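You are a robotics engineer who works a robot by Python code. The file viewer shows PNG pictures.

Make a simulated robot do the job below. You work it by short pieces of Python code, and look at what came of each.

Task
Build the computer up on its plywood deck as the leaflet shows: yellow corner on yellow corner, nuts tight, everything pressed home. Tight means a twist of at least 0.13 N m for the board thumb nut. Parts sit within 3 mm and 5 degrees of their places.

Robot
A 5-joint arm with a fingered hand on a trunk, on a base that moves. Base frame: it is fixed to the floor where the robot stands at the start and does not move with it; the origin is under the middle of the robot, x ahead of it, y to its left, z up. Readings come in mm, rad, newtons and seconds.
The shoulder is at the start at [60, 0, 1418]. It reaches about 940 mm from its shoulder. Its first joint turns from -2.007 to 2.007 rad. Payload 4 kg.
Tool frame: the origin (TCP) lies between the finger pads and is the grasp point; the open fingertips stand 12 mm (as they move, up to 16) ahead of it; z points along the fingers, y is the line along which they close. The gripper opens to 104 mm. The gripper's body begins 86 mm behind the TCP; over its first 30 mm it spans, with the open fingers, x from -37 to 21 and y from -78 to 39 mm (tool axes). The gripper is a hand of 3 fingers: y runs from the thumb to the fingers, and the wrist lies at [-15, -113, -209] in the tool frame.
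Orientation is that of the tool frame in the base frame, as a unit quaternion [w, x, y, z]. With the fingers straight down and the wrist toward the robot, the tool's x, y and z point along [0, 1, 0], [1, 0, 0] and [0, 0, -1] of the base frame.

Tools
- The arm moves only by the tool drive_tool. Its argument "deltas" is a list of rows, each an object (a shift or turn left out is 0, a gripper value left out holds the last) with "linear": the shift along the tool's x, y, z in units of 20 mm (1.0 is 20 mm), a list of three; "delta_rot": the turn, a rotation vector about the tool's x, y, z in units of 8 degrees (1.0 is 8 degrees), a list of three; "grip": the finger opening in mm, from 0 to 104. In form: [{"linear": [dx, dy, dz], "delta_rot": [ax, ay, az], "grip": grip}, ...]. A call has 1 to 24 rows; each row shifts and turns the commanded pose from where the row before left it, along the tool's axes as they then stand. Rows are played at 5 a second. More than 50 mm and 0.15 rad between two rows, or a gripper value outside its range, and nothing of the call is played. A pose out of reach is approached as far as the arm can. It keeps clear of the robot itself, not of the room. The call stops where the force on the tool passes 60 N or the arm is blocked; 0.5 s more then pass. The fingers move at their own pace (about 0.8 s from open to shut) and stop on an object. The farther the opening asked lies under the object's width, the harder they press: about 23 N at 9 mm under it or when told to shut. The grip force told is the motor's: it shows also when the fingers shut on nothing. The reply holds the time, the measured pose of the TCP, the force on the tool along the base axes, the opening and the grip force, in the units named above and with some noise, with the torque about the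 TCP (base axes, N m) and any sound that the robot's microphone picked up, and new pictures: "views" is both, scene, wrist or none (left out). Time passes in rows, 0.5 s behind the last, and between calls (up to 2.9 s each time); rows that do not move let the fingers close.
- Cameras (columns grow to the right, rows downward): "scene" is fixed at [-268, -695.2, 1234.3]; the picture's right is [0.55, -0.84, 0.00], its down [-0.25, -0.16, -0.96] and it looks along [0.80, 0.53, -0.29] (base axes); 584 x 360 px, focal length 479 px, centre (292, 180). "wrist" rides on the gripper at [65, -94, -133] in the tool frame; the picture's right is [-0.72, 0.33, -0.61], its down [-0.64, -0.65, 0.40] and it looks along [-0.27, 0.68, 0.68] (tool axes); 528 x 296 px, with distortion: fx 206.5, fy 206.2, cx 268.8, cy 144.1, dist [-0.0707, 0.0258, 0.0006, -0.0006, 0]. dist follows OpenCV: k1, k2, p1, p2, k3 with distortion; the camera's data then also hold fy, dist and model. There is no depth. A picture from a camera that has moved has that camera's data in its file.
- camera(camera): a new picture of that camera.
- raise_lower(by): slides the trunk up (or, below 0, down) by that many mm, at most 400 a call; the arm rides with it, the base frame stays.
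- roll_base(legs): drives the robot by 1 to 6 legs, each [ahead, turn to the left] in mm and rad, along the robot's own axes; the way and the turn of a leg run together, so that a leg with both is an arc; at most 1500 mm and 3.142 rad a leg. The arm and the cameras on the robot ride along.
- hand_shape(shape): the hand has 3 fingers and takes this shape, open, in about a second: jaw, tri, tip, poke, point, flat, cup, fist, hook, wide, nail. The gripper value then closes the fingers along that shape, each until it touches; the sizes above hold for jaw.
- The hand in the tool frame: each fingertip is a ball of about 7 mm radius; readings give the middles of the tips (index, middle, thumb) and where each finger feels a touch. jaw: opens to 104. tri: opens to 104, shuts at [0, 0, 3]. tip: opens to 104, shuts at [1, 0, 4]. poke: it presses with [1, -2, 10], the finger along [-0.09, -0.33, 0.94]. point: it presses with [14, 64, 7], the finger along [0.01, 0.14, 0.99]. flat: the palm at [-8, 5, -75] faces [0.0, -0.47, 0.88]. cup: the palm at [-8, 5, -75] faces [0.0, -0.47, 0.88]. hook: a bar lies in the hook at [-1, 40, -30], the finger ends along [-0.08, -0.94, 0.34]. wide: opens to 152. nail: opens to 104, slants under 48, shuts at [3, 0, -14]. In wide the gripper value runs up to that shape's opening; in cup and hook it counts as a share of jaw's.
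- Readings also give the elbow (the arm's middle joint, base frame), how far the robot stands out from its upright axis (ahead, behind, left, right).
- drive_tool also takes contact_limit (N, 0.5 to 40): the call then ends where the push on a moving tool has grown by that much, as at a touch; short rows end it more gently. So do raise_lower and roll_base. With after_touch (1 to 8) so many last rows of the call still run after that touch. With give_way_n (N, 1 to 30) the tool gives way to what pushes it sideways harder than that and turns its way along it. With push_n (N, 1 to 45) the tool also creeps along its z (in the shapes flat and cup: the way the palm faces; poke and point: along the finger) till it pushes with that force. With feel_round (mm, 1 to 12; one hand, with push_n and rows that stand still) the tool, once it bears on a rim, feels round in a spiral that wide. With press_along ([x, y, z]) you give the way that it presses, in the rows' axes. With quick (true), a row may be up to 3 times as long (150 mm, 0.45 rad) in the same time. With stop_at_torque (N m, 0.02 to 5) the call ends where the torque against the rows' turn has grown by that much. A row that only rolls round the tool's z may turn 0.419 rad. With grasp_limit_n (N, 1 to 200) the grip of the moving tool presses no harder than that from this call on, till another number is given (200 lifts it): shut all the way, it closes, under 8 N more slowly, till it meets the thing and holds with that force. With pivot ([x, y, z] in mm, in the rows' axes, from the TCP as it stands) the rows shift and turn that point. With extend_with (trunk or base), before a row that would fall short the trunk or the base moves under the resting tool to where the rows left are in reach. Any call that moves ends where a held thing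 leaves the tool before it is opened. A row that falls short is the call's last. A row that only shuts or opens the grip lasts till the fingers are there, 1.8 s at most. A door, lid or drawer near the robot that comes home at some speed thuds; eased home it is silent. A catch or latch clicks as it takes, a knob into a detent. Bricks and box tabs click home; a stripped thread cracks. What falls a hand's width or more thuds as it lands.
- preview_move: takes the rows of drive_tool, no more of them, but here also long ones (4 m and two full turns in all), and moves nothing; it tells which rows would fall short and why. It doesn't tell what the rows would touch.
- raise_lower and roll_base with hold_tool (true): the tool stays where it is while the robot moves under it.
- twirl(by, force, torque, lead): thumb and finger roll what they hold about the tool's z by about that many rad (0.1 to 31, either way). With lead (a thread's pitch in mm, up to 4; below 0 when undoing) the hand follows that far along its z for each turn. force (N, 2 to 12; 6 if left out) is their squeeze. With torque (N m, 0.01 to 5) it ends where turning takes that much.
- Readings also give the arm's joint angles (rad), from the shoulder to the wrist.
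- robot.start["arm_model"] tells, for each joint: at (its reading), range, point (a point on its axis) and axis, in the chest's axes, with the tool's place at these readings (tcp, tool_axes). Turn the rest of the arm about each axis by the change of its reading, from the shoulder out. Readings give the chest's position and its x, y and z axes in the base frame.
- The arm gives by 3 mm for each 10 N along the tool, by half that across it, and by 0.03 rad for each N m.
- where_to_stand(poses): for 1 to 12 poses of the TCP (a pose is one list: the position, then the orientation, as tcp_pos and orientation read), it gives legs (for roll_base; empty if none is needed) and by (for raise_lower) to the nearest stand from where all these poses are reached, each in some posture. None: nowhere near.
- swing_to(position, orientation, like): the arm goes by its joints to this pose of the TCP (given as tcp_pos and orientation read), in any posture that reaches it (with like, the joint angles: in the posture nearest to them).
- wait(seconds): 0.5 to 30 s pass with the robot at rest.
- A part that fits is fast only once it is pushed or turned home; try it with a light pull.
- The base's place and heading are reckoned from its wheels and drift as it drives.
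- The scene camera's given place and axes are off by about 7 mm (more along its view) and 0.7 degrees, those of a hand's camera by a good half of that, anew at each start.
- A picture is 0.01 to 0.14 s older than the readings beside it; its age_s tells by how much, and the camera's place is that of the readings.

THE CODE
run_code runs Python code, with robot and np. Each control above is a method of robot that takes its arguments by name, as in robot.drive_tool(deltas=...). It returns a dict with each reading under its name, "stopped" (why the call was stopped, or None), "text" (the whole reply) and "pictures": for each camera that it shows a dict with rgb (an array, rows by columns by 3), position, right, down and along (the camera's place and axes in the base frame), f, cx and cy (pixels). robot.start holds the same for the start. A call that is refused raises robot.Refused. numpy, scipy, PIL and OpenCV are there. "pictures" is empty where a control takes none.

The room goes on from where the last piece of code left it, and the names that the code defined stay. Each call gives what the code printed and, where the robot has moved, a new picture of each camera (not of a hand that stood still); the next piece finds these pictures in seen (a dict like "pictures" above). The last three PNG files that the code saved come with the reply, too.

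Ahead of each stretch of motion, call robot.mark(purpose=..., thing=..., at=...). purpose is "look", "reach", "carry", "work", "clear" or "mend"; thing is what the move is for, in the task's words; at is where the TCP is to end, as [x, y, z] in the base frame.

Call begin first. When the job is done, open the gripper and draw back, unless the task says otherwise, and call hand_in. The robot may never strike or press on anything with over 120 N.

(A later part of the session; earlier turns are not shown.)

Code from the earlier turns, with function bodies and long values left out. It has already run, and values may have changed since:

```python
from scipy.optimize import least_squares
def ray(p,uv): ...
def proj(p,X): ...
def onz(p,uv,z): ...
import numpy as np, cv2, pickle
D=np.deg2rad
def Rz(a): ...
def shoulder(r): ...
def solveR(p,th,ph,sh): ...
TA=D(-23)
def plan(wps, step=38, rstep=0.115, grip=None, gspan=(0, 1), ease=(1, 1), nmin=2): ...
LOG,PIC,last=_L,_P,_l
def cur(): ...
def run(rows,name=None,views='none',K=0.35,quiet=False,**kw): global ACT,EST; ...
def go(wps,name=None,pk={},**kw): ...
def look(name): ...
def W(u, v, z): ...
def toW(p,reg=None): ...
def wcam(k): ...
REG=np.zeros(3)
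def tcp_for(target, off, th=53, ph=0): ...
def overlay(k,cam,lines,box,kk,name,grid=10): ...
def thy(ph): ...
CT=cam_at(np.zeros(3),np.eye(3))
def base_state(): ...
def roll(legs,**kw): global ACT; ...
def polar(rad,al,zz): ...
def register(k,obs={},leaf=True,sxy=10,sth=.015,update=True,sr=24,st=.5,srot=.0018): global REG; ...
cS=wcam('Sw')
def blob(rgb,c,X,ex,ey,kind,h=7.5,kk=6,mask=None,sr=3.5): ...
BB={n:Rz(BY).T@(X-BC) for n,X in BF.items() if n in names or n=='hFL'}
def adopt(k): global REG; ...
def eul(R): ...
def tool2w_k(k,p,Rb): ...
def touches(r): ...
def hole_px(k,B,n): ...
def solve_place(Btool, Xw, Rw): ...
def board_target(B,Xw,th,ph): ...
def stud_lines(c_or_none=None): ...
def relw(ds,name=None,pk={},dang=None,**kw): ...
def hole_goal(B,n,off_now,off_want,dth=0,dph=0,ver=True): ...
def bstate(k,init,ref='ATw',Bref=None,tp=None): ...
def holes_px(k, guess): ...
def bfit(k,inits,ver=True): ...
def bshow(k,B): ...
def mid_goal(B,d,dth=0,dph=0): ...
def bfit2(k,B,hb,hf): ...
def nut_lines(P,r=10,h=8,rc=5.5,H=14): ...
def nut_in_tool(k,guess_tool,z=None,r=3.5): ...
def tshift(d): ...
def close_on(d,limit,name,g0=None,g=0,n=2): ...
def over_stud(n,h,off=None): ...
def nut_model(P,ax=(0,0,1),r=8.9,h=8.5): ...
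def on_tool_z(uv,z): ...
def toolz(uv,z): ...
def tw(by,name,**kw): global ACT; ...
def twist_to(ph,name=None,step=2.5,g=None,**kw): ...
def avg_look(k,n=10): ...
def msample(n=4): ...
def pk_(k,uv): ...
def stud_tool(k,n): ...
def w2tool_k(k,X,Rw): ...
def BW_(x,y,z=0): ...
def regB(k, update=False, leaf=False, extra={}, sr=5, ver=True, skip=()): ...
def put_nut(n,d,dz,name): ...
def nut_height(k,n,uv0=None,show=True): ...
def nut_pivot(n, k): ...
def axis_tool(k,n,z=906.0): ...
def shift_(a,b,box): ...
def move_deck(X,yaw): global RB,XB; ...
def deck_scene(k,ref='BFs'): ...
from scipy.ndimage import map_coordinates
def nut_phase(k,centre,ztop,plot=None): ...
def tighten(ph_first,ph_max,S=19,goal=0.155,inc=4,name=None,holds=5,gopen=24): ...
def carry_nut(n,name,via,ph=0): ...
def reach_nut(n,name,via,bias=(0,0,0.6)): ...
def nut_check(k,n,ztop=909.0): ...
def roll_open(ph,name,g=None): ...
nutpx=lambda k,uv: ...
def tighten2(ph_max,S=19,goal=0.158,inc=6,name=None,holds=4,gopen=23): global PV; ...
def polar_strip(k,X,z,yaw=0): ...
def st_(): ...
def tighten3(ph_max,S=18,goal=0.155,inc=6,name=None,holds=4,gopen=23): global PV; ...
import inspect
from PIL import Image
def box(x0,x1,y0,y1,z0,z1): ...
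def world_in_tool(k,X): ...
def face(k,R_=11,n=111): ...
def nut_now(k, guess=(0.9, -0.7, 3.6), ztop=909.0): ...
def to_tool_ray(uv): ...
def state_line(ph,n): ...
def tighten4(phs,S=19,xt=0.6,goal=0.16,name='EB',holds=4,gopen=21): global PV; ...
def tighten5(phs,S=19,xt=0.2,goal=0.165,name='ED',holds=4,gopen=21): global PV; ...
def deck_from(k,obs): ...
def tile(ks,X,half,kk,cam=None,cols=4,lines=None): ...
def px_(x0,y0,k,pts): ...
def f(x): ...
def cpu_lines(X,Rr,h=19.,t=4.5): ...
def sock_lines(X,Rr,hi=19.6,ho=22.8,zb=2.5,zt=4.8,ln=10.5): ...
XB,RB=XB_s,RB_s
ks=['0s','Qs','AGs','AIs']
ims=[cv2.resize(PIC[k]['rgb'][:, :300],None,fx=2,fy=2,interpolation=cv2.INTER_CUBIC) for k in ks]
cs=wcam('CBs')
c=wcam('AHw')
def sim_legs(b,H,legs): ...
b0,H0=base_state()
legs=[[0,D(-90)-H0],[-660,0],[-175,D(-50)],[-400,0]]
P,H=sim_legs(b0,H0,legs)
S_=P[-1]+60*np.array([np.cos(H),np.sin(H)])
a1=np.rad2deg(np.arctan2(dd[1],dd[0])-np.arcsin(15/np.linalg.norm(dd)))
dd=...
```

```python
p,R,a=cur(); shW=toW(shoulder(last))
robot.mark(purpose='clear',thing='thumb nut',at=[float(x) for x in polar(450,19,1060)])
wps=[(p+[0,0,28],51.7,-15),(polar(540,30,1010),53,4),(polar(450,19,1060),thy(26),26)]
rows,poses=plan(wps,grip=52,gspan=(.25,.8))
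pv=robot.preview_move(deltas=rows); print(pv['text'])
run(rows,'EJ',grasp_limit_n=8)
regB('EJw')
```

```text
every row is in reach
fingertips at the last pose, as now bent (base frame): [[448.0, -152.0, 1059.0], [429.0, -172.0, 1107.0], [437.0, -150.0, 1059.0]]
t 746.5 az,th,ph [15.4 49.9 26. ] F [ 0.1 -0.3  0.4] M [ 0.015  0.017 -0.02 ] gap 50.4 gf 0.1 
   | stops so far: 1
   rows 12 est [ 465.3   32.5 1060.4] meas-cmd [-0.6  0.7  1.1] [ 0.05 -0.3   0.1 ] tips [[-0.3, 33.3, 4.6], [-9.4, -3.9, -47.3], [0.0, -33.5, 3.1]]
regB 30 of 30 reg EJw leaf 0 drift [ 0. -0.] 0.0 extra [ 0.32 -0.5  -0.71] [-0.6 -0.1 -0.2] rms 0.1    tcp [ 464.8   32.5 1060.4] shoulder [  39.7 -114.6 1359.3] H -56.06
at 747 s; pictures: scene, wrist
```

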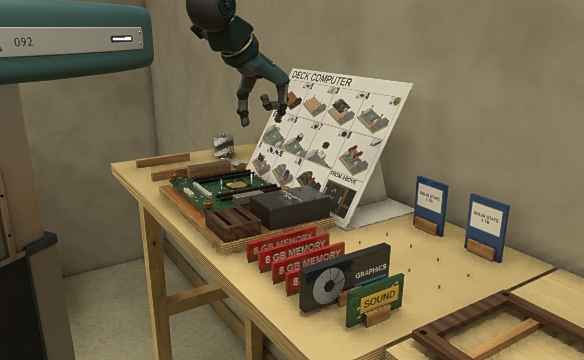

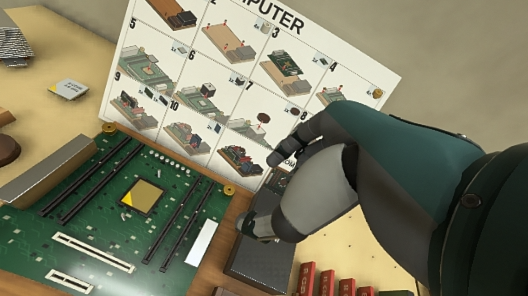

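```python
def refit_deck(k,update=True):
    register(k,update=update)
    c=wcam(k); obs={}
    for n,b in BB.items():
        if n[0]=='h': continue
        X=XB+RB@b; uv=proj(c,X)
        if not(8<uv[0]<520 and 8<uv[1]<288): continue
        try: o=blob(PIC[k]['rgb'],c,X,RB[:,0],RB[:,1],n[0],sr=3.5)
        except Exception: o=None
        if o: obs[n]=(b,o[0])
    f=lambda x:np.concatenate([proj(c,np.r_[x[:2],XB[2]]+Rz(x[2])@b)-uv for b,uv in obs.values()])
    s=least_squares(f,[XB[0],XB[1],np.arctan2(RB[1,0],RB[0,0])],loss='soft_l1',f_scale=.2); print('deck',len(obs),s.x[:2].round(2),np.rad2deg(s.x[2]).round(2),np.median(abs(s.fun)).round(2))
    return np.r_[s.x[:2],XB[2]],np.rad2deg(s.x[2])
Xn,yn=refit_deck('EJw'); move_deck(Xn,yn)
b0,H0=base_state(); print(b0,np.rad2deg(H0))
legs=[[0,D(-90)-H0],[-675,0],[-175,D(-50)],[-400,0]]
P,H=sim_legs(b0,H0,legs); print(P[-1],np.rad2deg(H),'leg clearance',np.linalg.norm(P-[355,592],axis=1).min())
robot.mark(purpose='reach',thing='CPU',at=[float(x) for x in W(586,382,878)])
roll(legs)
look('EK')
```

```text
reg EJw leaf 67 drift [-0.9  4.7] -0.39 extra [ 0.15 -0.2  -0.28] [-2.8 -0.4 -0.3] rms 0.05 []
   tcp [ 465.1   30.8 1060.4] shoulder [  40.1 -118.  1359.3] H -55.83
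deck 30 [444.68 154.64] -1.89 0.06
[  6.584 -68.296] -55.827613108467524
[ 384.636 1017.441] -139.99999999999983 leg clearance 306.8806024293414
t 757.5 az,th,ph [-68.9  50.1  26. ] F [-0.8 -0.4  0.7] M [-0.001 -0.022 -0.02 ] gap 50.4 gf 0.0 STOP
   | stops so far: 2
   | stopped in leg 4: the robot was blocked (the scanner: something stands in the base's way); the commanded pose is now the measured one
   base [119.5 801.6] H -140.31 shoulder [  73.2  763.4 1357.4] tcp [ 262.   355.9 1059.6] [286.0, 286.0, 478.0, 326.0]
at 757 s; pictures: scene, wrist
```

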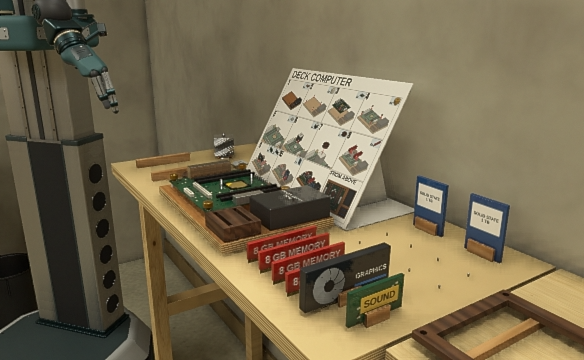

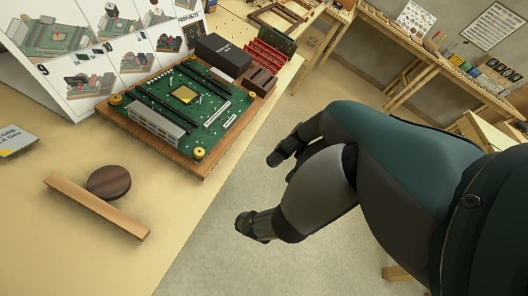

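```python
print(last['text'])
register('EKw',sxy=25,sth=.03)
regB('EKw')
b0,H0=base_state(); print(b0,np.rad2deg(H0))
cs=wcam('CBs')
ring=np.array([[b0[0]+286*np.cos(t),b0[1]+286*np.sin(t),200] for t in np.linspace(0,6.3,60)])
Rb_=Rz(H0)
L=[ring]+[(np.r_[b0,0]+l@Rb_.T,1) for l in box(-250,-130,-170,170,300,950)]
overlay('EKs',cs,L,(0,0,300,360),3,'a.png',20)
```

```text
time_s: 757.5
tcp_pos: [388.1, 225.9, 1060.4]
orientation: [0.028, 0.97, -0.198, 0.14]
force: [-0.9, -0.1, 0.7]
moment: [-0.01, -0.02, -0.02]
finger_gap: 50.4
grip_force: 0.0
shape: tip
fingertips: [[-0.3, 33.3, 4.6], [-9.4, -3.9, -47.3], [0.0, -33.5, 3.1]]
joint angles: [-1.246, 0.651, 0.0, 2.367, 0.0, -0.574, 0.456]
elbow: [366.6, 439.7, 1605.8]
trunk travel left (down, up): [-871.0, 119.0]
robot x, y, heading: [438.3, 688.9, -2.859]
stands out: [286.0, 286.0, 478.0, 326.0]
chest position: [436.3, 690.6, 1357.3]
chest axes: [[-0.961, -0.2765, 0.0], [0.2765, -0.961, -0.0002], [0.0001, -0.0002, 1.0]]
stops so far: 2
stopped in leg 4: the robot was blocked (the scanner: something stands in the base's way); the commanded pose is now the measured one
reg EKw leaf 41 drift [-1.8  3.5] 0.04 extra [ 0.15 -0.24 -0.33] [-1.   0.3 -0.7] rms 0.07 []
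   tcp [ 263.5  352.3 1059.6] shoulder [  75.   759.9 1357.4] H -140.35
regB 25 of 26 reg EKw leaf 0 drift [-0.  -0.1] 0.01 extra [ 0.39 -0.62 -0.95] [-1.2 -0.  -0.5] rms 0.1    tcp [ 262.8  351.8 1059.6] shoulder [  75.   759.9 1357.4] H -140.35
[121.325 798.058] -140.35011740454817
at 757 s; pictures: a.png
```

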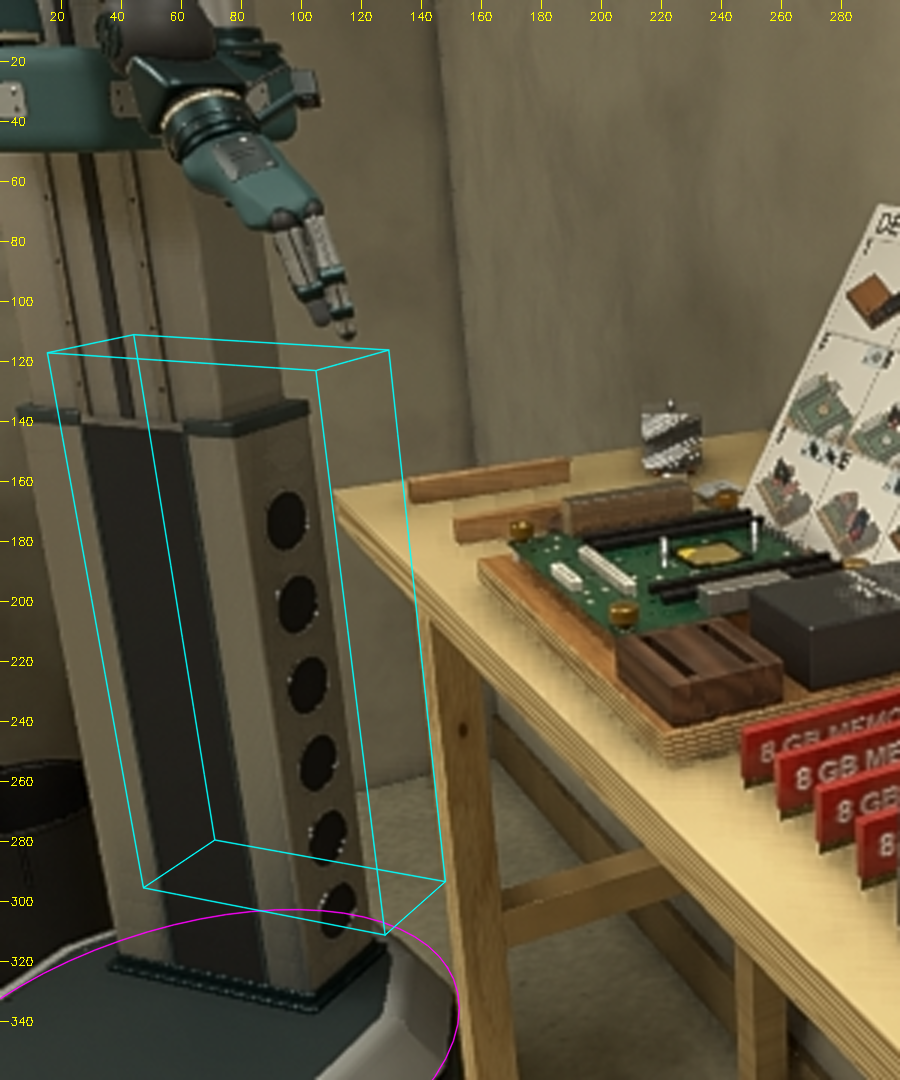

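```python
legs=[[0,D(-115)-H0],[-250,D(-40)],[-150,D(27)]]
P,H=sim_legs(b0,H0,legs); print(P[-1],np.rad2deg(H),'leg clearance',np.linalg.norm(P[41:]-[355,592],axis=1).min(),np.linalg.norm(P[60:]-[355,592],axis=1).min())
def alpha_at(S_,X): dd=np.array(X[:2])-S_; r_=np.linalg.norm(dd); return round(r_),round(np.rad2deg(np.arctan2(dd[1],dd[0])-np.arcsin(15/r_)),1)
e_=np.array([np.cos(H),np.sin(H)]); S_=P[-1]+60*e_; print('pick',alpha_at(S_,[586.2,382.5]))
for d in (150,170,190,210): print(d,alpha_at(S_+d*e_,BW_(22,0,0)),np.linalg.norm(P[-1]+d*e_-[355,592]).round())
roll(legs); look('EL')
register('ELw',sxy=20,sth=.03)
```

```text
[ 410.845 1063.785] -127.99999999999939 leg clearance 313.321242579819 348.1061690846338
pick (669, np.float64(-72.8))
150 (767, np.float64(-77.2)) 355.0
170 (755, np.float64(-76.0)) 341.0
190 (743, np.float64(-74.8)) 328.0
210 (732, np.float64(-73.5)) 315.0
t 759.6 az,th,ph [-68.3  50.2  26.1] F [-0.2  0.2  1. ] M [0.009 0.004 0.01 ] gap 50.4 gf 0.1 STOP
   | stops so far: 3
   | stopped in leg 1: the robot was blocked (the scanner: something stands in the base's way); the commanded pose is now the measured one
   base [121.3 798.1] H -139.69 shoulder [  75.4  759.4 1357.4] tcp [ 268.7  354.  1060. ] [286.0, 286.0, 478.0, 326.0]
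reg ELw leaf 43 drift [0.8 0.2] -0.08 extra [ 0.1  -0.14 -0.19] [-1.  -0.2 -0.3] rms 0.07 []
   tcp [ 268.5  353.9 1060. ] shoulder [  74.6  759.1 1357.4] H -139.61
at 760 s; pictures: scene, wrist
```

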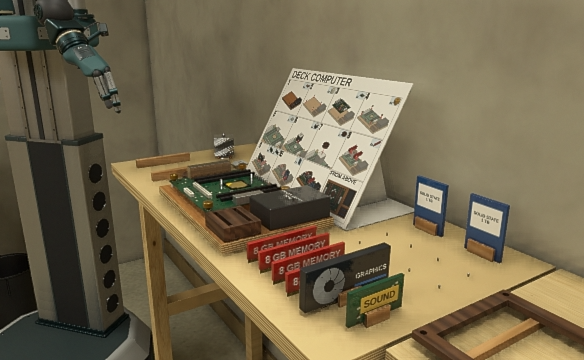

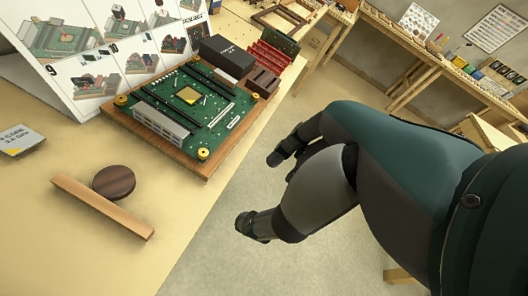

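```python
LEG=np.array([345,598.])
b0,H0=base_state()
legs=[[100,D(-12)],[0,D(-117)-H0+D(12)],[-130,0],[-215,D(-40)],[-165,D(31)]]
P,H=sim_legs(b0,H0,legs); print(P[-1],np.rad2deg(H),'leg clearance',np.linalg.norm(P[41:]-LEG,axis=1).min())
e_=np.array([np.cos(H),np.sin(H)]); S_=P[-1]+60*e_; print('pick',alpha_at(S_,[586.2,382.5]))
for d in (150,170,190,210): print(d,alpha_at(S_+d*e_,BW_(22,0,0)),np.linalg.norm(P[-1]+d*e_-LEG).round())
```

```text
[ 378.757 1102.405] -125.99999999999994 leg clearance 338.5644291778287
pick (714, np.float64(-71.3))
150 (807, np.float64(-75.9)) 387.0
170 (794, np.float64(-74.8)) 373.0
190 (782, np.float64(-73.6)) 359.0
210 (771, np.float64(-72.5)) 346.0
at 760 s; pictures: none, as the robot has not moved
```

```python
def mk(x): return [[100,D(-12)],[0,D(-119)-H0+D(12)],[-x[0],0],[-215,D(-x[2])],[-x[1],D(x[2]-7)]]
s=least_squares(lambda x:np.r_[sim_legs(b0,H0,mk(x))[0][-1]-[402,1076],(x[0]-125)*.05],[125,165,40]); legs=mk(s.x); print(np.round(legs,3))
P,H=sim_legs(b0,H0,legs); print(P[-1],np.rad2deg(H),'leg clearance',np.linalg.norm(P[41:]-LEG,axis=1).min())
roll(legs); look('EM')
register('EMw',sxy=20,sth=.03)
```

```text
[[ 100.      -0.209]
 [   0.       0.569]
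 [-125.       0.   ]
 [-215.      -0.797]
 [-171.842    0.675]]
[ 402. 1076.] -125.99999999999994 leg clearance 337.95590048990124
t 767.3 az,th,ph [-53.6  50.1  26.1] F [-0.5  0.3 -0.1] M [-0.028 -0.012  0.01 ] gap 50.9 gf 0.0 
   | stops so far: 3
   base [ 399.  1078.1] H -125.01 shoulder [ 364.4 1029.  1357.5] tcp [ 654.   685.4 1060.1] [286.0, 286.0, 478.0, 326.0]
Traceback (most recent call last):
  File "code241", line 6, in <module>
    register('EMw',sxy=20,sth=.03)
    ~~~~~~~~^^^^^^^^^^^^^^^^^^^^^^
UnboundLocalError: cannot access local variable 'e' where it is not associated with a value
at 767 s; pictures: scene, wrist
```

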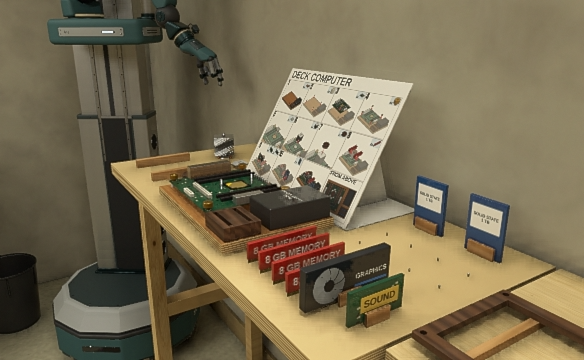

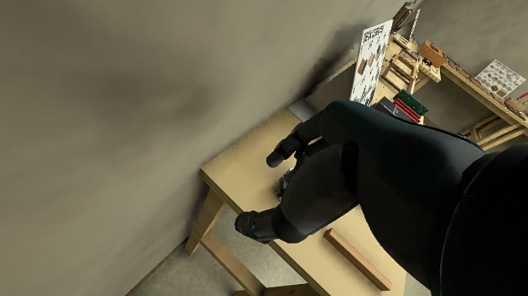

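```python
def dir_of(R): return np.rad2deg(np.arctan2(R[1,1],R[0,1])-REG[2]-TA)
def ph_for(Xb,dirdeg,off=(0,0,0),lo=-64,hi=64):
    from scipy.optimize import brentq
    def f(ph):
        p=tcp_for(Xb,off,thy(ph),ph); R,_=solveR(p,D(thy(ph)),D(ph),shoulder(last)); return (dir_of(R)-dirdeg+180)%360-180
    return brentq(f,lo,hi)
print(TA,dir_of(cur()[1]))
Xc=W(586.2,382.5,874.5); ph=ph_for(Xc,-89.8); print(ph)
wps=[(W(612,520,1010),thy(ph),ph),(Xc+[0,0,62],thy(ph),ph)]
go(wps,'EN',pk=dict(step=36))
c=wcam('ENw'); overlay('ENw',c,cpu_lines(np.r_[586.2,382.5,874.5],np.eye(3),19.3),(160,100,340,260),5,'a.png')
```

```text
-0.4014257279586958 -74.11985783075313
20.820315906866277
t 769.8 az,th,ph [-73.3  51.   20.7] F [-0.6 -0.2  0.7] M [ 0.013 -0.005  0.   ] gap 50.9 gf 0.0 
   | stops so far: 3
   rows 11 est [586.3 382.9 936.2] meas-cmd [ 0.2  1.2 -0.8] [-0.15  0.03  0.05] tips [[-0.3, 33.3, 4.6], [-9.4, -3.9, -47.3], [0.0, -33.5, 3.1]]
at 770 s; pictures: scene, wrist, a.png
```

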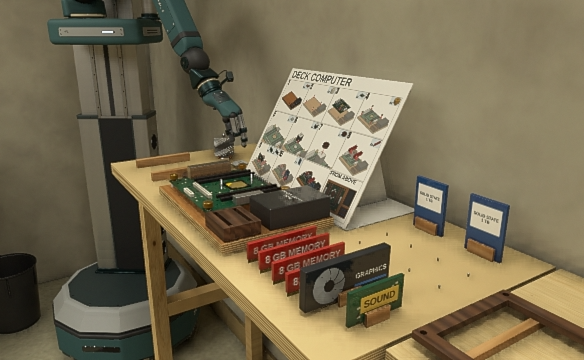

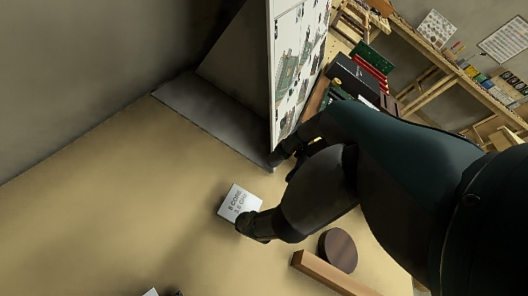

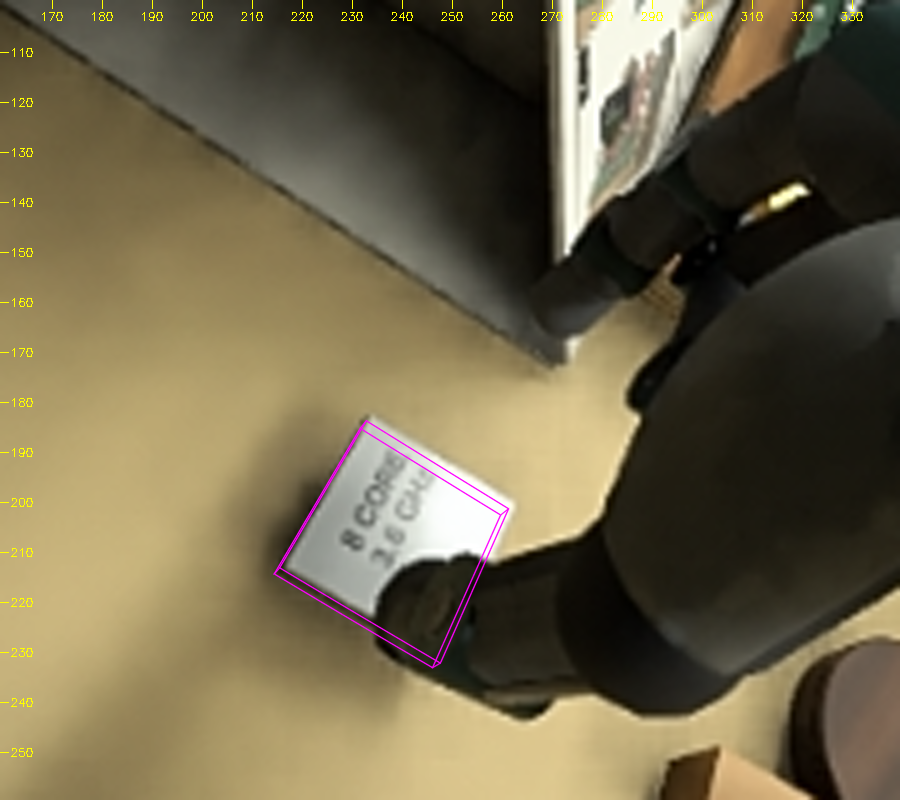

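```python
def edge_obs(img,cam,segs,sr=3.,step=1.5,mask=None,pol=None,minc=4):
    # segs: list of (P0,P1) in the camera's frame of reference; gives rows (seg, t, found uv, normal, strength)
    out=[]; ss=np.arange(-sr,sr+.01,.25)
    for i,(A,B) in enumerate(segs):
        a_,b_=proj(cam,A),proj(cam,B); n_=max(2,int(np.linalg.norm(a_-b_)/step))
        for t in (np.arange(n_)+.5)/n_:
            uv=proj(cam,A+(B-A)*t); tn=proj(cam,A+(B-A)*(t+.01))-uv; tn/=np.linalg.norm(tn); nr=np.array([-tn[1],tn[0]])
            if not(4<uv[0]<img.shape[1]-5 and 4<uv[1]<img.shape[0]-5): continue
            if mask is not None and mask[int(round(uv[1])),int(round(uv[0]))]: continue
            q=uv+ss[:,None,None]*nr+np.array([-.8,0,.8])[None,:,None]*tn
            pr=np.stack([map_coordinates(img[:,:,ch],[q[...,1].ravel(),q[...,0].ravel()],order=1).reshape(q.shape[:2]).mean(1) for ch in range(img.shape[2])],1)
            g=(pr[4:]-pr[:-4]); g=np.linalg.norm(g,axis=1) if pol is None or pol[i] is None else g@np.array(pol[i],float)
            j=g.argmax()
            if j in(0,len(g)-1) or g[j]<minc: continue
            w=np.clip(g-.6*g[j],0,None)*(abs(np.arange(len(g))-j)<=4); s_=(w@ss[2:-2])/w.sum()
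            out.append((i,t,uv+s_*nr,nr,g[j]))
    return out
def edge_fit(k,cam,segs_obj,pose,x0,sig,mask=None,pol=None,srs=(3,2,1.5),ver=True,minc=4):
    img=PIC[k].get('f32',PIC[k]['rgb']).astype(float); x=np.array(x0,float); x0=x.copy(); sig=np.array(sig,float)
    for sr in srs:
        X,Rr=pose(x); ob=edge_obs(img,cam,[(X+Rr@a,X+Rr@b) for a,b in segs_obj],sr,mask=mask,pol=pol,minc=minc)
        Pm=np.array([segs_obj[i][0]+(segs_obj[i][1]-segs_obj[i][0])*t for i,t,*_ in ob]); U_=np.array([o[2] for o in ob]); N_=np.array([o[3] for o in ob])
        def f(x): X,Rr=pose(x); return np.r_[((proj(cam,X+Pm@Rr.T)-U_)*N_).sum(1)/.3,(x-x0)/sig]
        s=least_squares(f,x,loss='soft_l1',f_scale=1.); x=s.x
    if ver:
        e=s.fun[:len(ob)]*.3; idx=np.array([o[0] for o in ob]); print('edge fit',len(ob),'med',np.median(abs(e)).round(2),[(int(i),int((idx==i).sum()),float(np.median(e[idx==i]).round(2))) for i in np.unique(idx)])
    return x
def polymask(polys,shape=(296,528)):
    m=np.zeros(shape,np.uint8)
    for p_ in polys: cv2.fillPoly(m,[np.array(p_,np.int32)],1)
    return m>0
hC=19.3
def sq_segs(h,z=0,e=1.5): # front, left, back, right edges
    A=np.array; return [(A([-h,-h+e,z]),A([-h,h-e,z])),(A([-h+e,h,z]),A([h-e,h,z])),(A([h,h-e,z]),A([h,-h+e,z])),(A([h-e,-h,z]),A([-h+e,-h,z]))]
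avg_look('ENw')
m=polymask([[(231,225),(235,210),(255,206),(300,200),(300,260),(230,260)]])
c=wcam('ENw')
x=edge_fit('ENw',c,sq_segs(hC),lambda x:(np.r_[x[:2],874.5],Rz(D(x[2]))),[586.2,381.3,0],[5,5,5],m); print(x)
overlay('ENw',c,cpu_lines(np.r_[x[:2],874.5],Rz(D(x[2])),hC),(205,170,275,240),12,'a.png')
CPUx=x.copy()
```

```text
edge fit 53 med 0.2 [(0, 3, 0.49), (1, 10, 0.62), (2, 20, 0.04), (3, 20, 0.21)]
[585.582 380.883   0.664]
at 770 s; pictures: a.png
```

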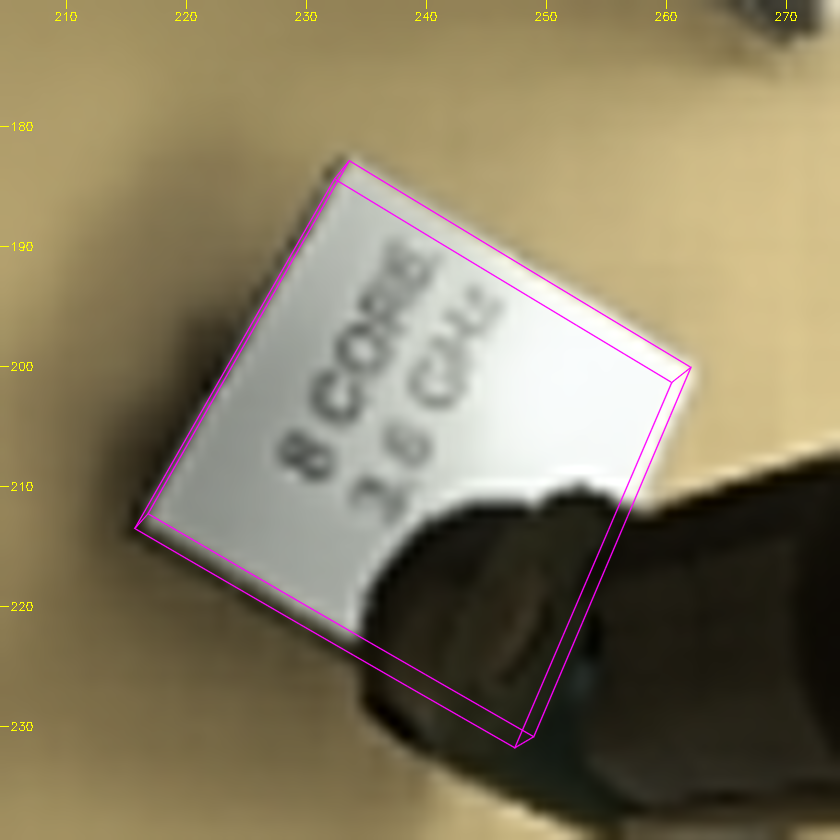

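```python
p,R,a=cur(); Xc=p+R@world_in_tool('ENw',[585.5,381.0,873.8]); Xc[2]=873.8; print(toW(Xc))
OFFC=np.array([0.1,-0.4,3.8]); ph=ph_for(Xc,-89.5,OFFC); print(ph)
tg=tcp_for(Xc,OFFC,thy(ph),ph)
go([(tg+[0,0,22],thy(ph),ph),(tg,thy(ph),ph)],'EO',pk=dict(step=16,grip=48,gspan=(0,.5)))
avg_look('EOw'); c=wcam('EOw')
overlay('EOw',c,cpu_lines(np.r_[585.5,381,874.5],Rz(D(.6)),hC),(215,140,315,240),9,'a.png')
```

```text
[585.5 381.  873.8]
20.184757731183726
t 771.4 az,th,ph [-73.5  51.4  20.2] F [ 0.6  0.2 -0.1] M [-0.017  0.015  0.02 ] gap 47.7 gf 0.1 
   | stops so far: 3
   rows 6 est [584.7 380.8 877.6] meas-cmd [0.4 0.5 0.4] [ 0.06 -0.05 -0.19] tips [[-0.3, 30.7, 3.9], [-9.4, -3.9, -47.3], [-0.3, -31.6, 3.1]]
at 771 s; pictures: scene, wrist, a.png
```

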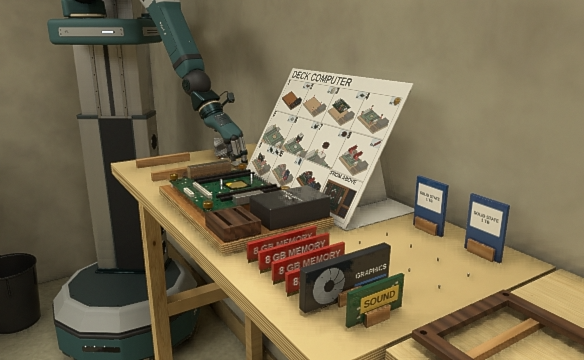

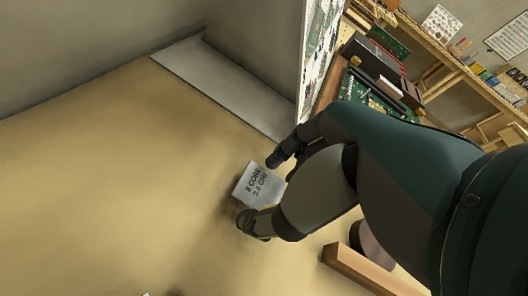

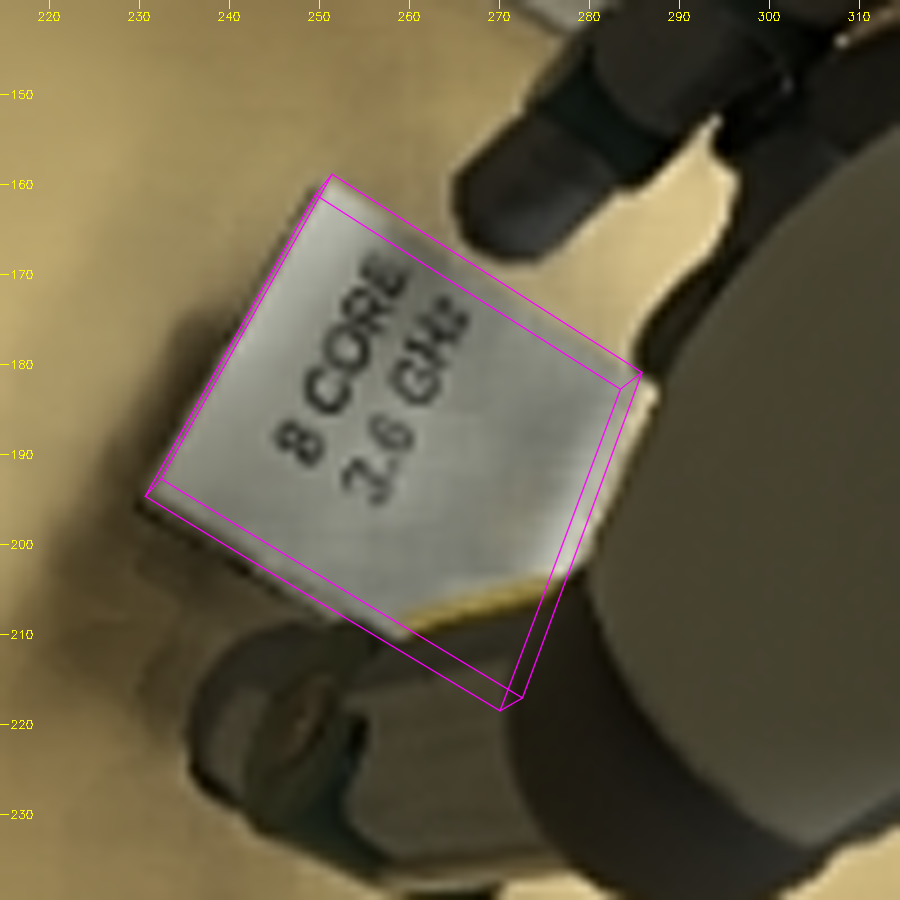

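```python
def fit_sq(k,cam,pose,x0,sig,mask,pol=None,srs=(2.5,2,1.5),minc=4):
    # as edge_fit, with the half size as last parameter
    img=PIC[k].get('f32',PIC[k]['rgb']).astype(float); x=np.array(x0,float); x0=x.copy(); sig=np.array(sig,float); so=sq_segs(1,0,.08)
    for sr in srs:
        X,Rr=pose(x); ob=edge_obs(img,cam,[(X+Rr@a*x[-1],X+Rr@b*x[-1]) for a,b in so],sr,mask=mask,pol=pol,minc=minc)
        Pm=np.array([so[i][0]+(so[i][1]-so[i][0])*t for i,t,*_ in ob]); U_=np.array([o[2] for o in ob]); N_=np.array([o[3] for o in ob])
        def f(x): X,Rr=pose(x); return np.r_[((proj(cam,X+x[-1]*Pm@Rr.T)-U_)*N_).sum(1)/.3,(x-x0)/sig]
        s=least_squares(f,x,loss='soft_l1'); x=s.x
    e=s.fun[:len(ob)]*.3; idx=np.array([o[0] for o in ob]); print(k,x.round(2),[(int(i),int((idx==i).sum()),float(np.median(e[idx==i]).round(2)),float(np.std(e[idx==i]).round(2))) for i in np.unique(idx)])
    return x,ob
mO=polymask([[(232,212),(256,207),(277,201),(278,196),(283,196),(288,184),(283,180),(300,150),(330,150),(330,260),(230,260)],[(262,150),(263,168),(275,172),(290,160),(290,140)]])
mN=m
for z in (873.5,874.5,875.5,877):
  for k,mm in (('ENw',mN),('EOw',mO)):
    x,ob=fit_sq(k,wcam(k),lambda x:(np.r_[x[:2],z],Rz(D(x[2]))),[585.3,381.3,.5,19.7],[5,5,5,2],mm,minc=3)
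x,ob=fit_sq('EOw',wcam('EOw'),lambda x:(np.r_[x[:2],874.5],Rz(D(x[2]))),[585.3,381.3,.5,19.7],[5,5,5,2],mO,minc=3)
overlay('EOw',c,cpu_lines(np.r_[x[:2],874.5],Rz(D(x[2])),x[3])[:1],(215,140,315,240),9,'a.png')
im=np.array(Image.open('a.png'))
for o in ob: cv2.circle(im,tuple(((o[2]-[215,140]+.5)*9-.5).round().astype(int)),2,(0,255,255),-1)
Image.fromarray(im).save('a.png')
print(w2tool_k('EOw',np.r_[x[:2],873.8],Rz(D(x[2]))))
```

```text
ENw [585.02 380.63   0.54  19.85] [(0, 2, -0.23, 0.02), (1, 10, 0.04, 0.04), (2, 21, 0.01, 0.09), (3, 20, -0.01, 0.07)]
EOw [584.54 382.08  -0.05  20.45] [(0, 7, 0.03, 0.2), (1, 9, -0.01, 0.44), (2, 25, -0.02, 0.07), (3, 19, -0.0, 0.19)]
ENw [585.19 381.1    0.54  19.76] [(0, 2, -0.23, 0.02), (1, 10, 0.04, 0.04), (2, 21, 0.01, 0.09), (3, 20, -0.01, 0.07)]
EOw [584.77 382.7   -0.05  20.32] [(0, 7, 0.03, 0.2), (1, 9, -0.01, 0.44), (2, 25, -0.02, 0.07), (3, 19, 0.0, 0.19)]
ENw [585.36 381.57   0.54  19.66] [(0, 2, -0.23, 0.02), (1, 10, 0.04, 0.04), (2, 21, 0.01, 0.09), (3, 20, -0.01, 0.07)]
EOw [585.06 383.2   -0.3   20.1 ] [(0, 7, 0.13, 0.19), (1, 14, -0.2, 0.52), (2, 25, 0.03, 0.07), (3, 19, -0.06, 0.23)]
ENw [585.61 382.26   0.54  19.52] [(0, 2, -0.23, 0.02), (1, 10, 0.04, 0.04), (2, 21, 0.01, 0.09), (3, 20, -0.01, 0.07)]
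EOw [585.46 383.72  -0.65  19.83] [(0, 8, 0.15, 0.17), (1, 8, -0.13, 0.26), (2, 24, 0.05, 0.11), (3, 13, -0.16, 0.16)]
EOw [584.77 382.7   -0.05  20.32] [(0, 7, 0.03, 0.2), (1, 9, -0.01, 0.44), (2, 25, -0.02, 0.07), (3, 19, 0.0, 0.19)]
(array([-0.753, -1.939,  3.761]), array([[ 0.976,  0.009,  0.216],
       [ 0.009, -1.   , -0.   ],
       [ 0.216,  0.002, -0.976]]))
at 771 s; pictures: a.png
```

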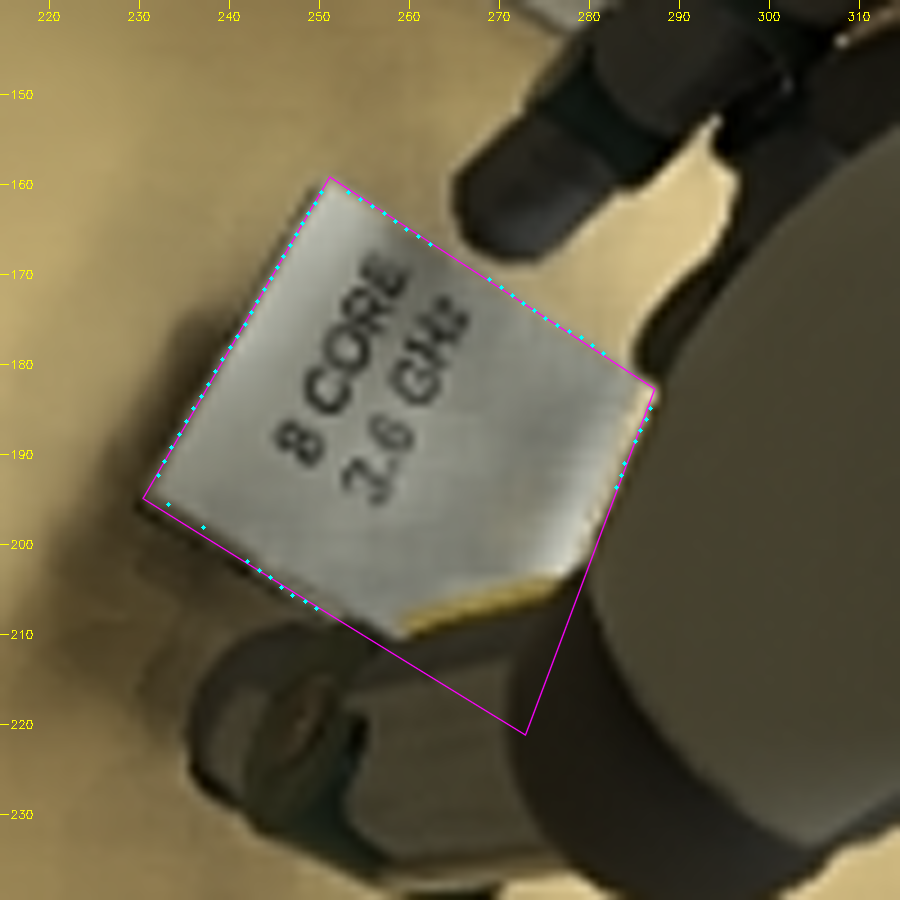

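```python
r=close_on([0,-0.7,0],5,'EP')
print(touches(last))
avg_look('EPw'); c=wcam('EPw')
overlay('EPw',c,cpu_lines(np.r_[585.5,382,874.5],Rz(D(.3)),19.4)[:1],(215,140,315,240),9,'a.png')
```

```text
t 773.1 az,th,ph [-73.5  51.3  20.3] F [ 0.1  0.3 -0.4] M [-0.059 -0.014  0.01 ] gap 32.9 gf 5.0 
   | mean force: [-0.13, -0.09, 0.31]
   | touch: [[-0.1, 20.4, 3.6], -, [-0.3, -19.1, 3.0]]
   | stops so far: 3
   rows 4 est [584.6 381.6 877.6] meas-cmd [-0.2  0.5 -0.2] [ 0.07 -0.08 -0.1 ] tips [[-0.1, 23.6, 4.3], [-9.9, -3.7, -53.8], [0.3, -26.1, 3.4]]
[[-0.1, 20.4, 3.6], None, [-0.3, -19.1, 3.0]]
at 773 s; pictures: scene, wrist, a.png
```

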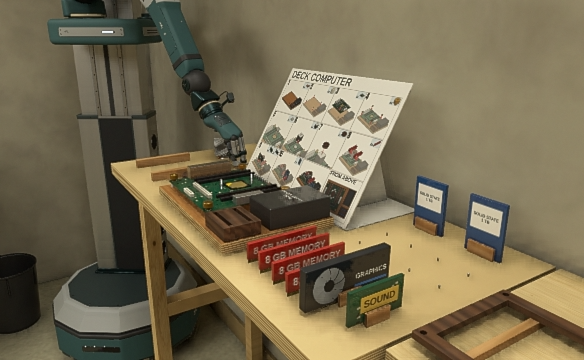

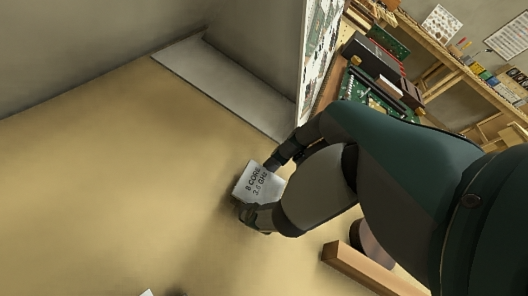

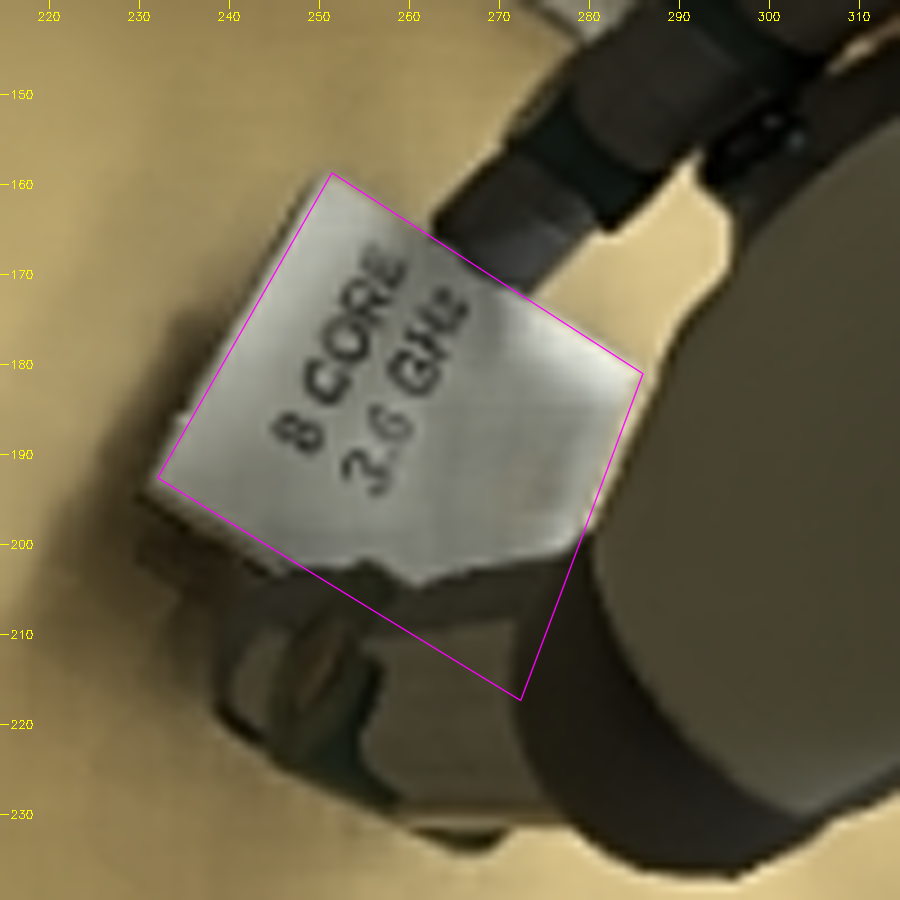

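```python
CPUt=w2tool_k('EPw',np.r_[585.5,382.0,874.5],Rz(D(.3))); print(CPUt)
robot.mark(purpose='carry',thing='CPU',at=[float(x) for x in W(*BW_(22,0,12))])
p,R,a=cur(); th_,ph_=np.rad2deg(a[1:])
go([(p+[0,0,14],th_,ph_),(p+[0,0,78],th_,ph_)],'EQ',pk=dict(step=20))
print(touches(last))
print(solve_place(CPUt,BW_(22,0,12),RB))
c=CT; overlay('EQw',CT,cpu_lines(*CPUt,19.4)[:1],(215,140,315,240),9,'a.png')
```

```text
(array([ 0.204, -0.367,  3.17 ]), array([[ 0.976,  0.003,  0.217],
       [ 0.003, -1.   , -0.   ],
       [ 0.217,  0.001, -0.976]]))
t 774.7 az,th,ph [-73.5  51.3  20.3] F [-0.  -0.7 -0.3] M [-0.013  0.005  0.02 ] gap 34.1 gf 5.1 
   | touch: [[-0.7, 19.1, 3.6], -, [-0.2, -21.3, 2.7]]
   | stops so far: 3
   rows 6 est [584.8 381.7 955.7] meas-cmd [0.7 0.2 0.5] [ 0.02 -0.11 -0.15] tips [[-0.1, 23.6, 4.3], [-9.0, -3.3, -56.4], [0.3, -26.1, 3.4]]
[[-0.7, 19.1, 3.6], None, [-0.2, -21.3, 2.7]]
(array([493.76 , -38.075, 909.65 ]), np.float64(51.25708454708937), np.float64(20.249188466738854), np.float64(-75.64951670953124), np.float64(-145.74535049777847), np.float64(192.04449448187592))
at 775 s; pictures: scene, wrist, a.png
```

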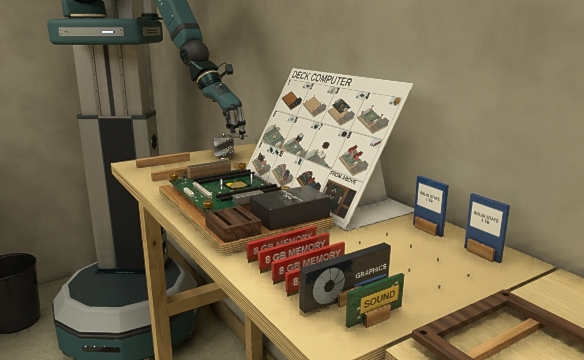

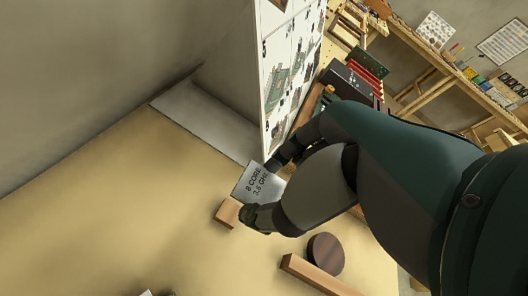

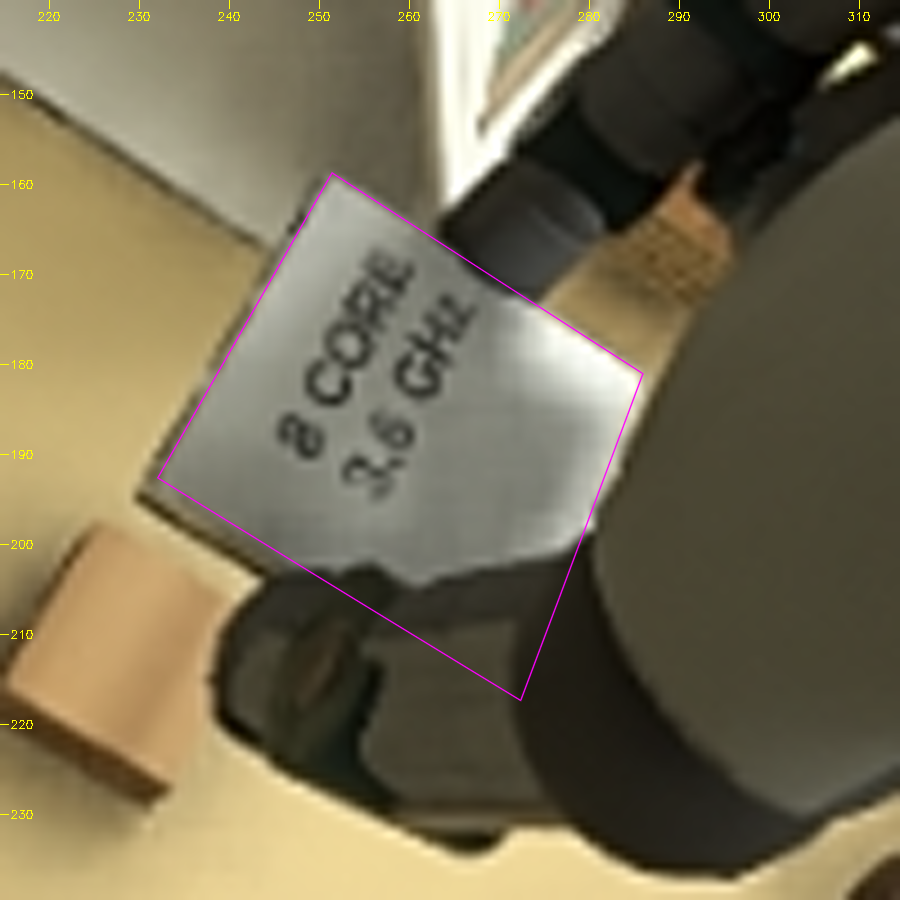

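```python
roll([[192,0]]); look('ER')
print(touches(last))
regB('ERw',sr=6)
Image.fromarray(PIC['ERw']['rgb']).resize((1056,592),Image.LANCZOS).save('a.png')
```

```text
t 776.6 az,th,ph [-73.3  51.2  20.4] F [-0.3 -0.7 -0.8] M [-0.021  0.024  0.02 ] gap 34.2 gf 5.1 
   | touch: [[0.1, 18.9, 4.3], -, [-1.0, -21.3, 2.3]]
   | stops so far: 3
   base [290.  920.5] H -124.95 shoulder [ 255.4  871.5 1357.5] tcp [476.6 223.1 956.1] [523.0, 286.0, 584.0, 326.0]
[[0.1, 18.9, 4.3], None, [-1.0, -21.3, 2.3]]
regB 10 of 11 reg ERw leaf 0 drift [-0.   0.1] 0.0 extra [-0.01  0.01  0.02] [0.3 0.1 0.1] rms 0.09    tcp [473.1 223.  956.1] shoulder [ 255.4  871.5 1357.5] H -124.95
at 777 s; pictures: scene, wrist, a.png
```

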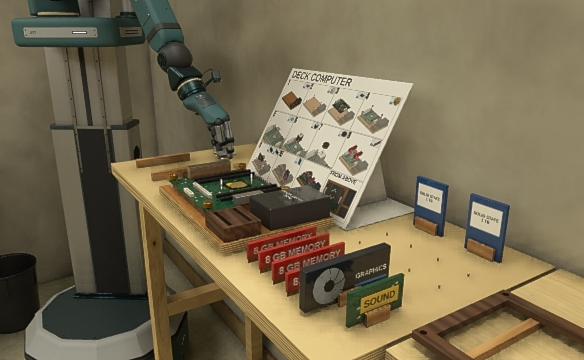

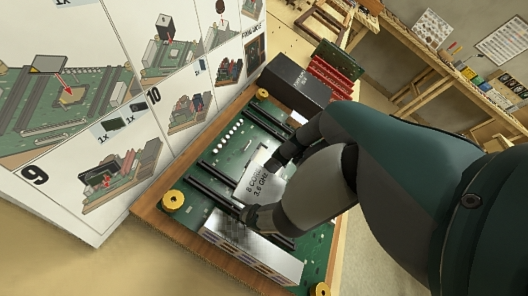

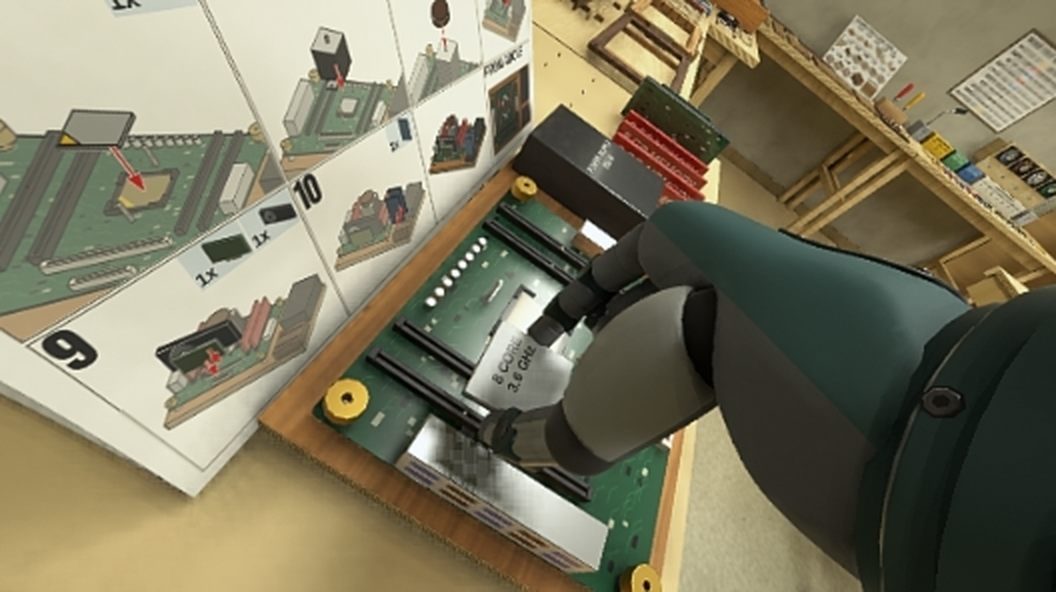

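```python
adopt('ERw')
print(solve_place(CPUt,BW_(22,0,16),RB))
Pb,th_,ph_,al_,*_=solve_place(CPUt,BW_(22,0,16),RB)
p,R,a=cur()
rows,poses=plan([(Pb+[0,0,26]+.22*np.r_[(p-Pb)[:2],0],th_,ph_),(Pb,th_,ph_)],step=20)
print(robot.preview_move(deltas=rows)['text'])
run(rows+[dict()],'ES')
avg_look('ESw'); regB('ESw'); c=wcam('ESw')
overlay('ESw',c,sock_lines(XB,RB),(195,130,315,240),8,'a.png')
print(tool2w_k('ESw',*CPUt)[0]-BW_(22,0,0),eul(RB.T@tool2w_k('ESw',*CPUt)[1]))
```

```text
tcp [473.1 223.  956. ] dz -0.1
(array([497.178, -39.503, 913.65 ]), np.float64(51.25708454708937), np.float64(20.24918846673886), np.float64(-75.64951670953126), np.float64(1.5852511375936358), np.float64(-2.0873040520253783))
every row is in reach
fingertips at the last pose, as now bent (base frame): [[488.0, -60.0, 910.0], [480.0, -27.0, 968.0], [509.0, -14.0, 911.0]]
t 778.2 az,th,ph [-75.6  51.2  20. ] F [ 0.5  0.1 -0.3] M [ 0.03 -0.02  0.05] gap 34.1 gf 5.6 
   | touch: [[-0.1, 18.7, 4.0], -, [-1.1, -20.8, 2.7]]
   | stops so far: 3
   rows 7 est [465.7 154.2 913.8] meas-cmd [-0.2  1.7  0.5] [-0.03  0.17  0.2 ] tips [[-0.1, 23.6, 4.3], [-9.0, -3.3, -56.4], [-0.3, -26.7, 3.0]]
regB 13 of 15 reg ESw leaf 0 drift [0.2 0.1] -0.01 extra [ 0.26 -0.31 -0.44] [ 0.  -0.6  0.5] rms 0.17    tcp [465.8 154.6 913.8] shoulder [ 253.8  872.2 1358.8] H -125.08
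[-0.03   0.961 16.818] [-0.02  0.08  0.29]
at 778 s; pictures: scene, wrist, a.png
```

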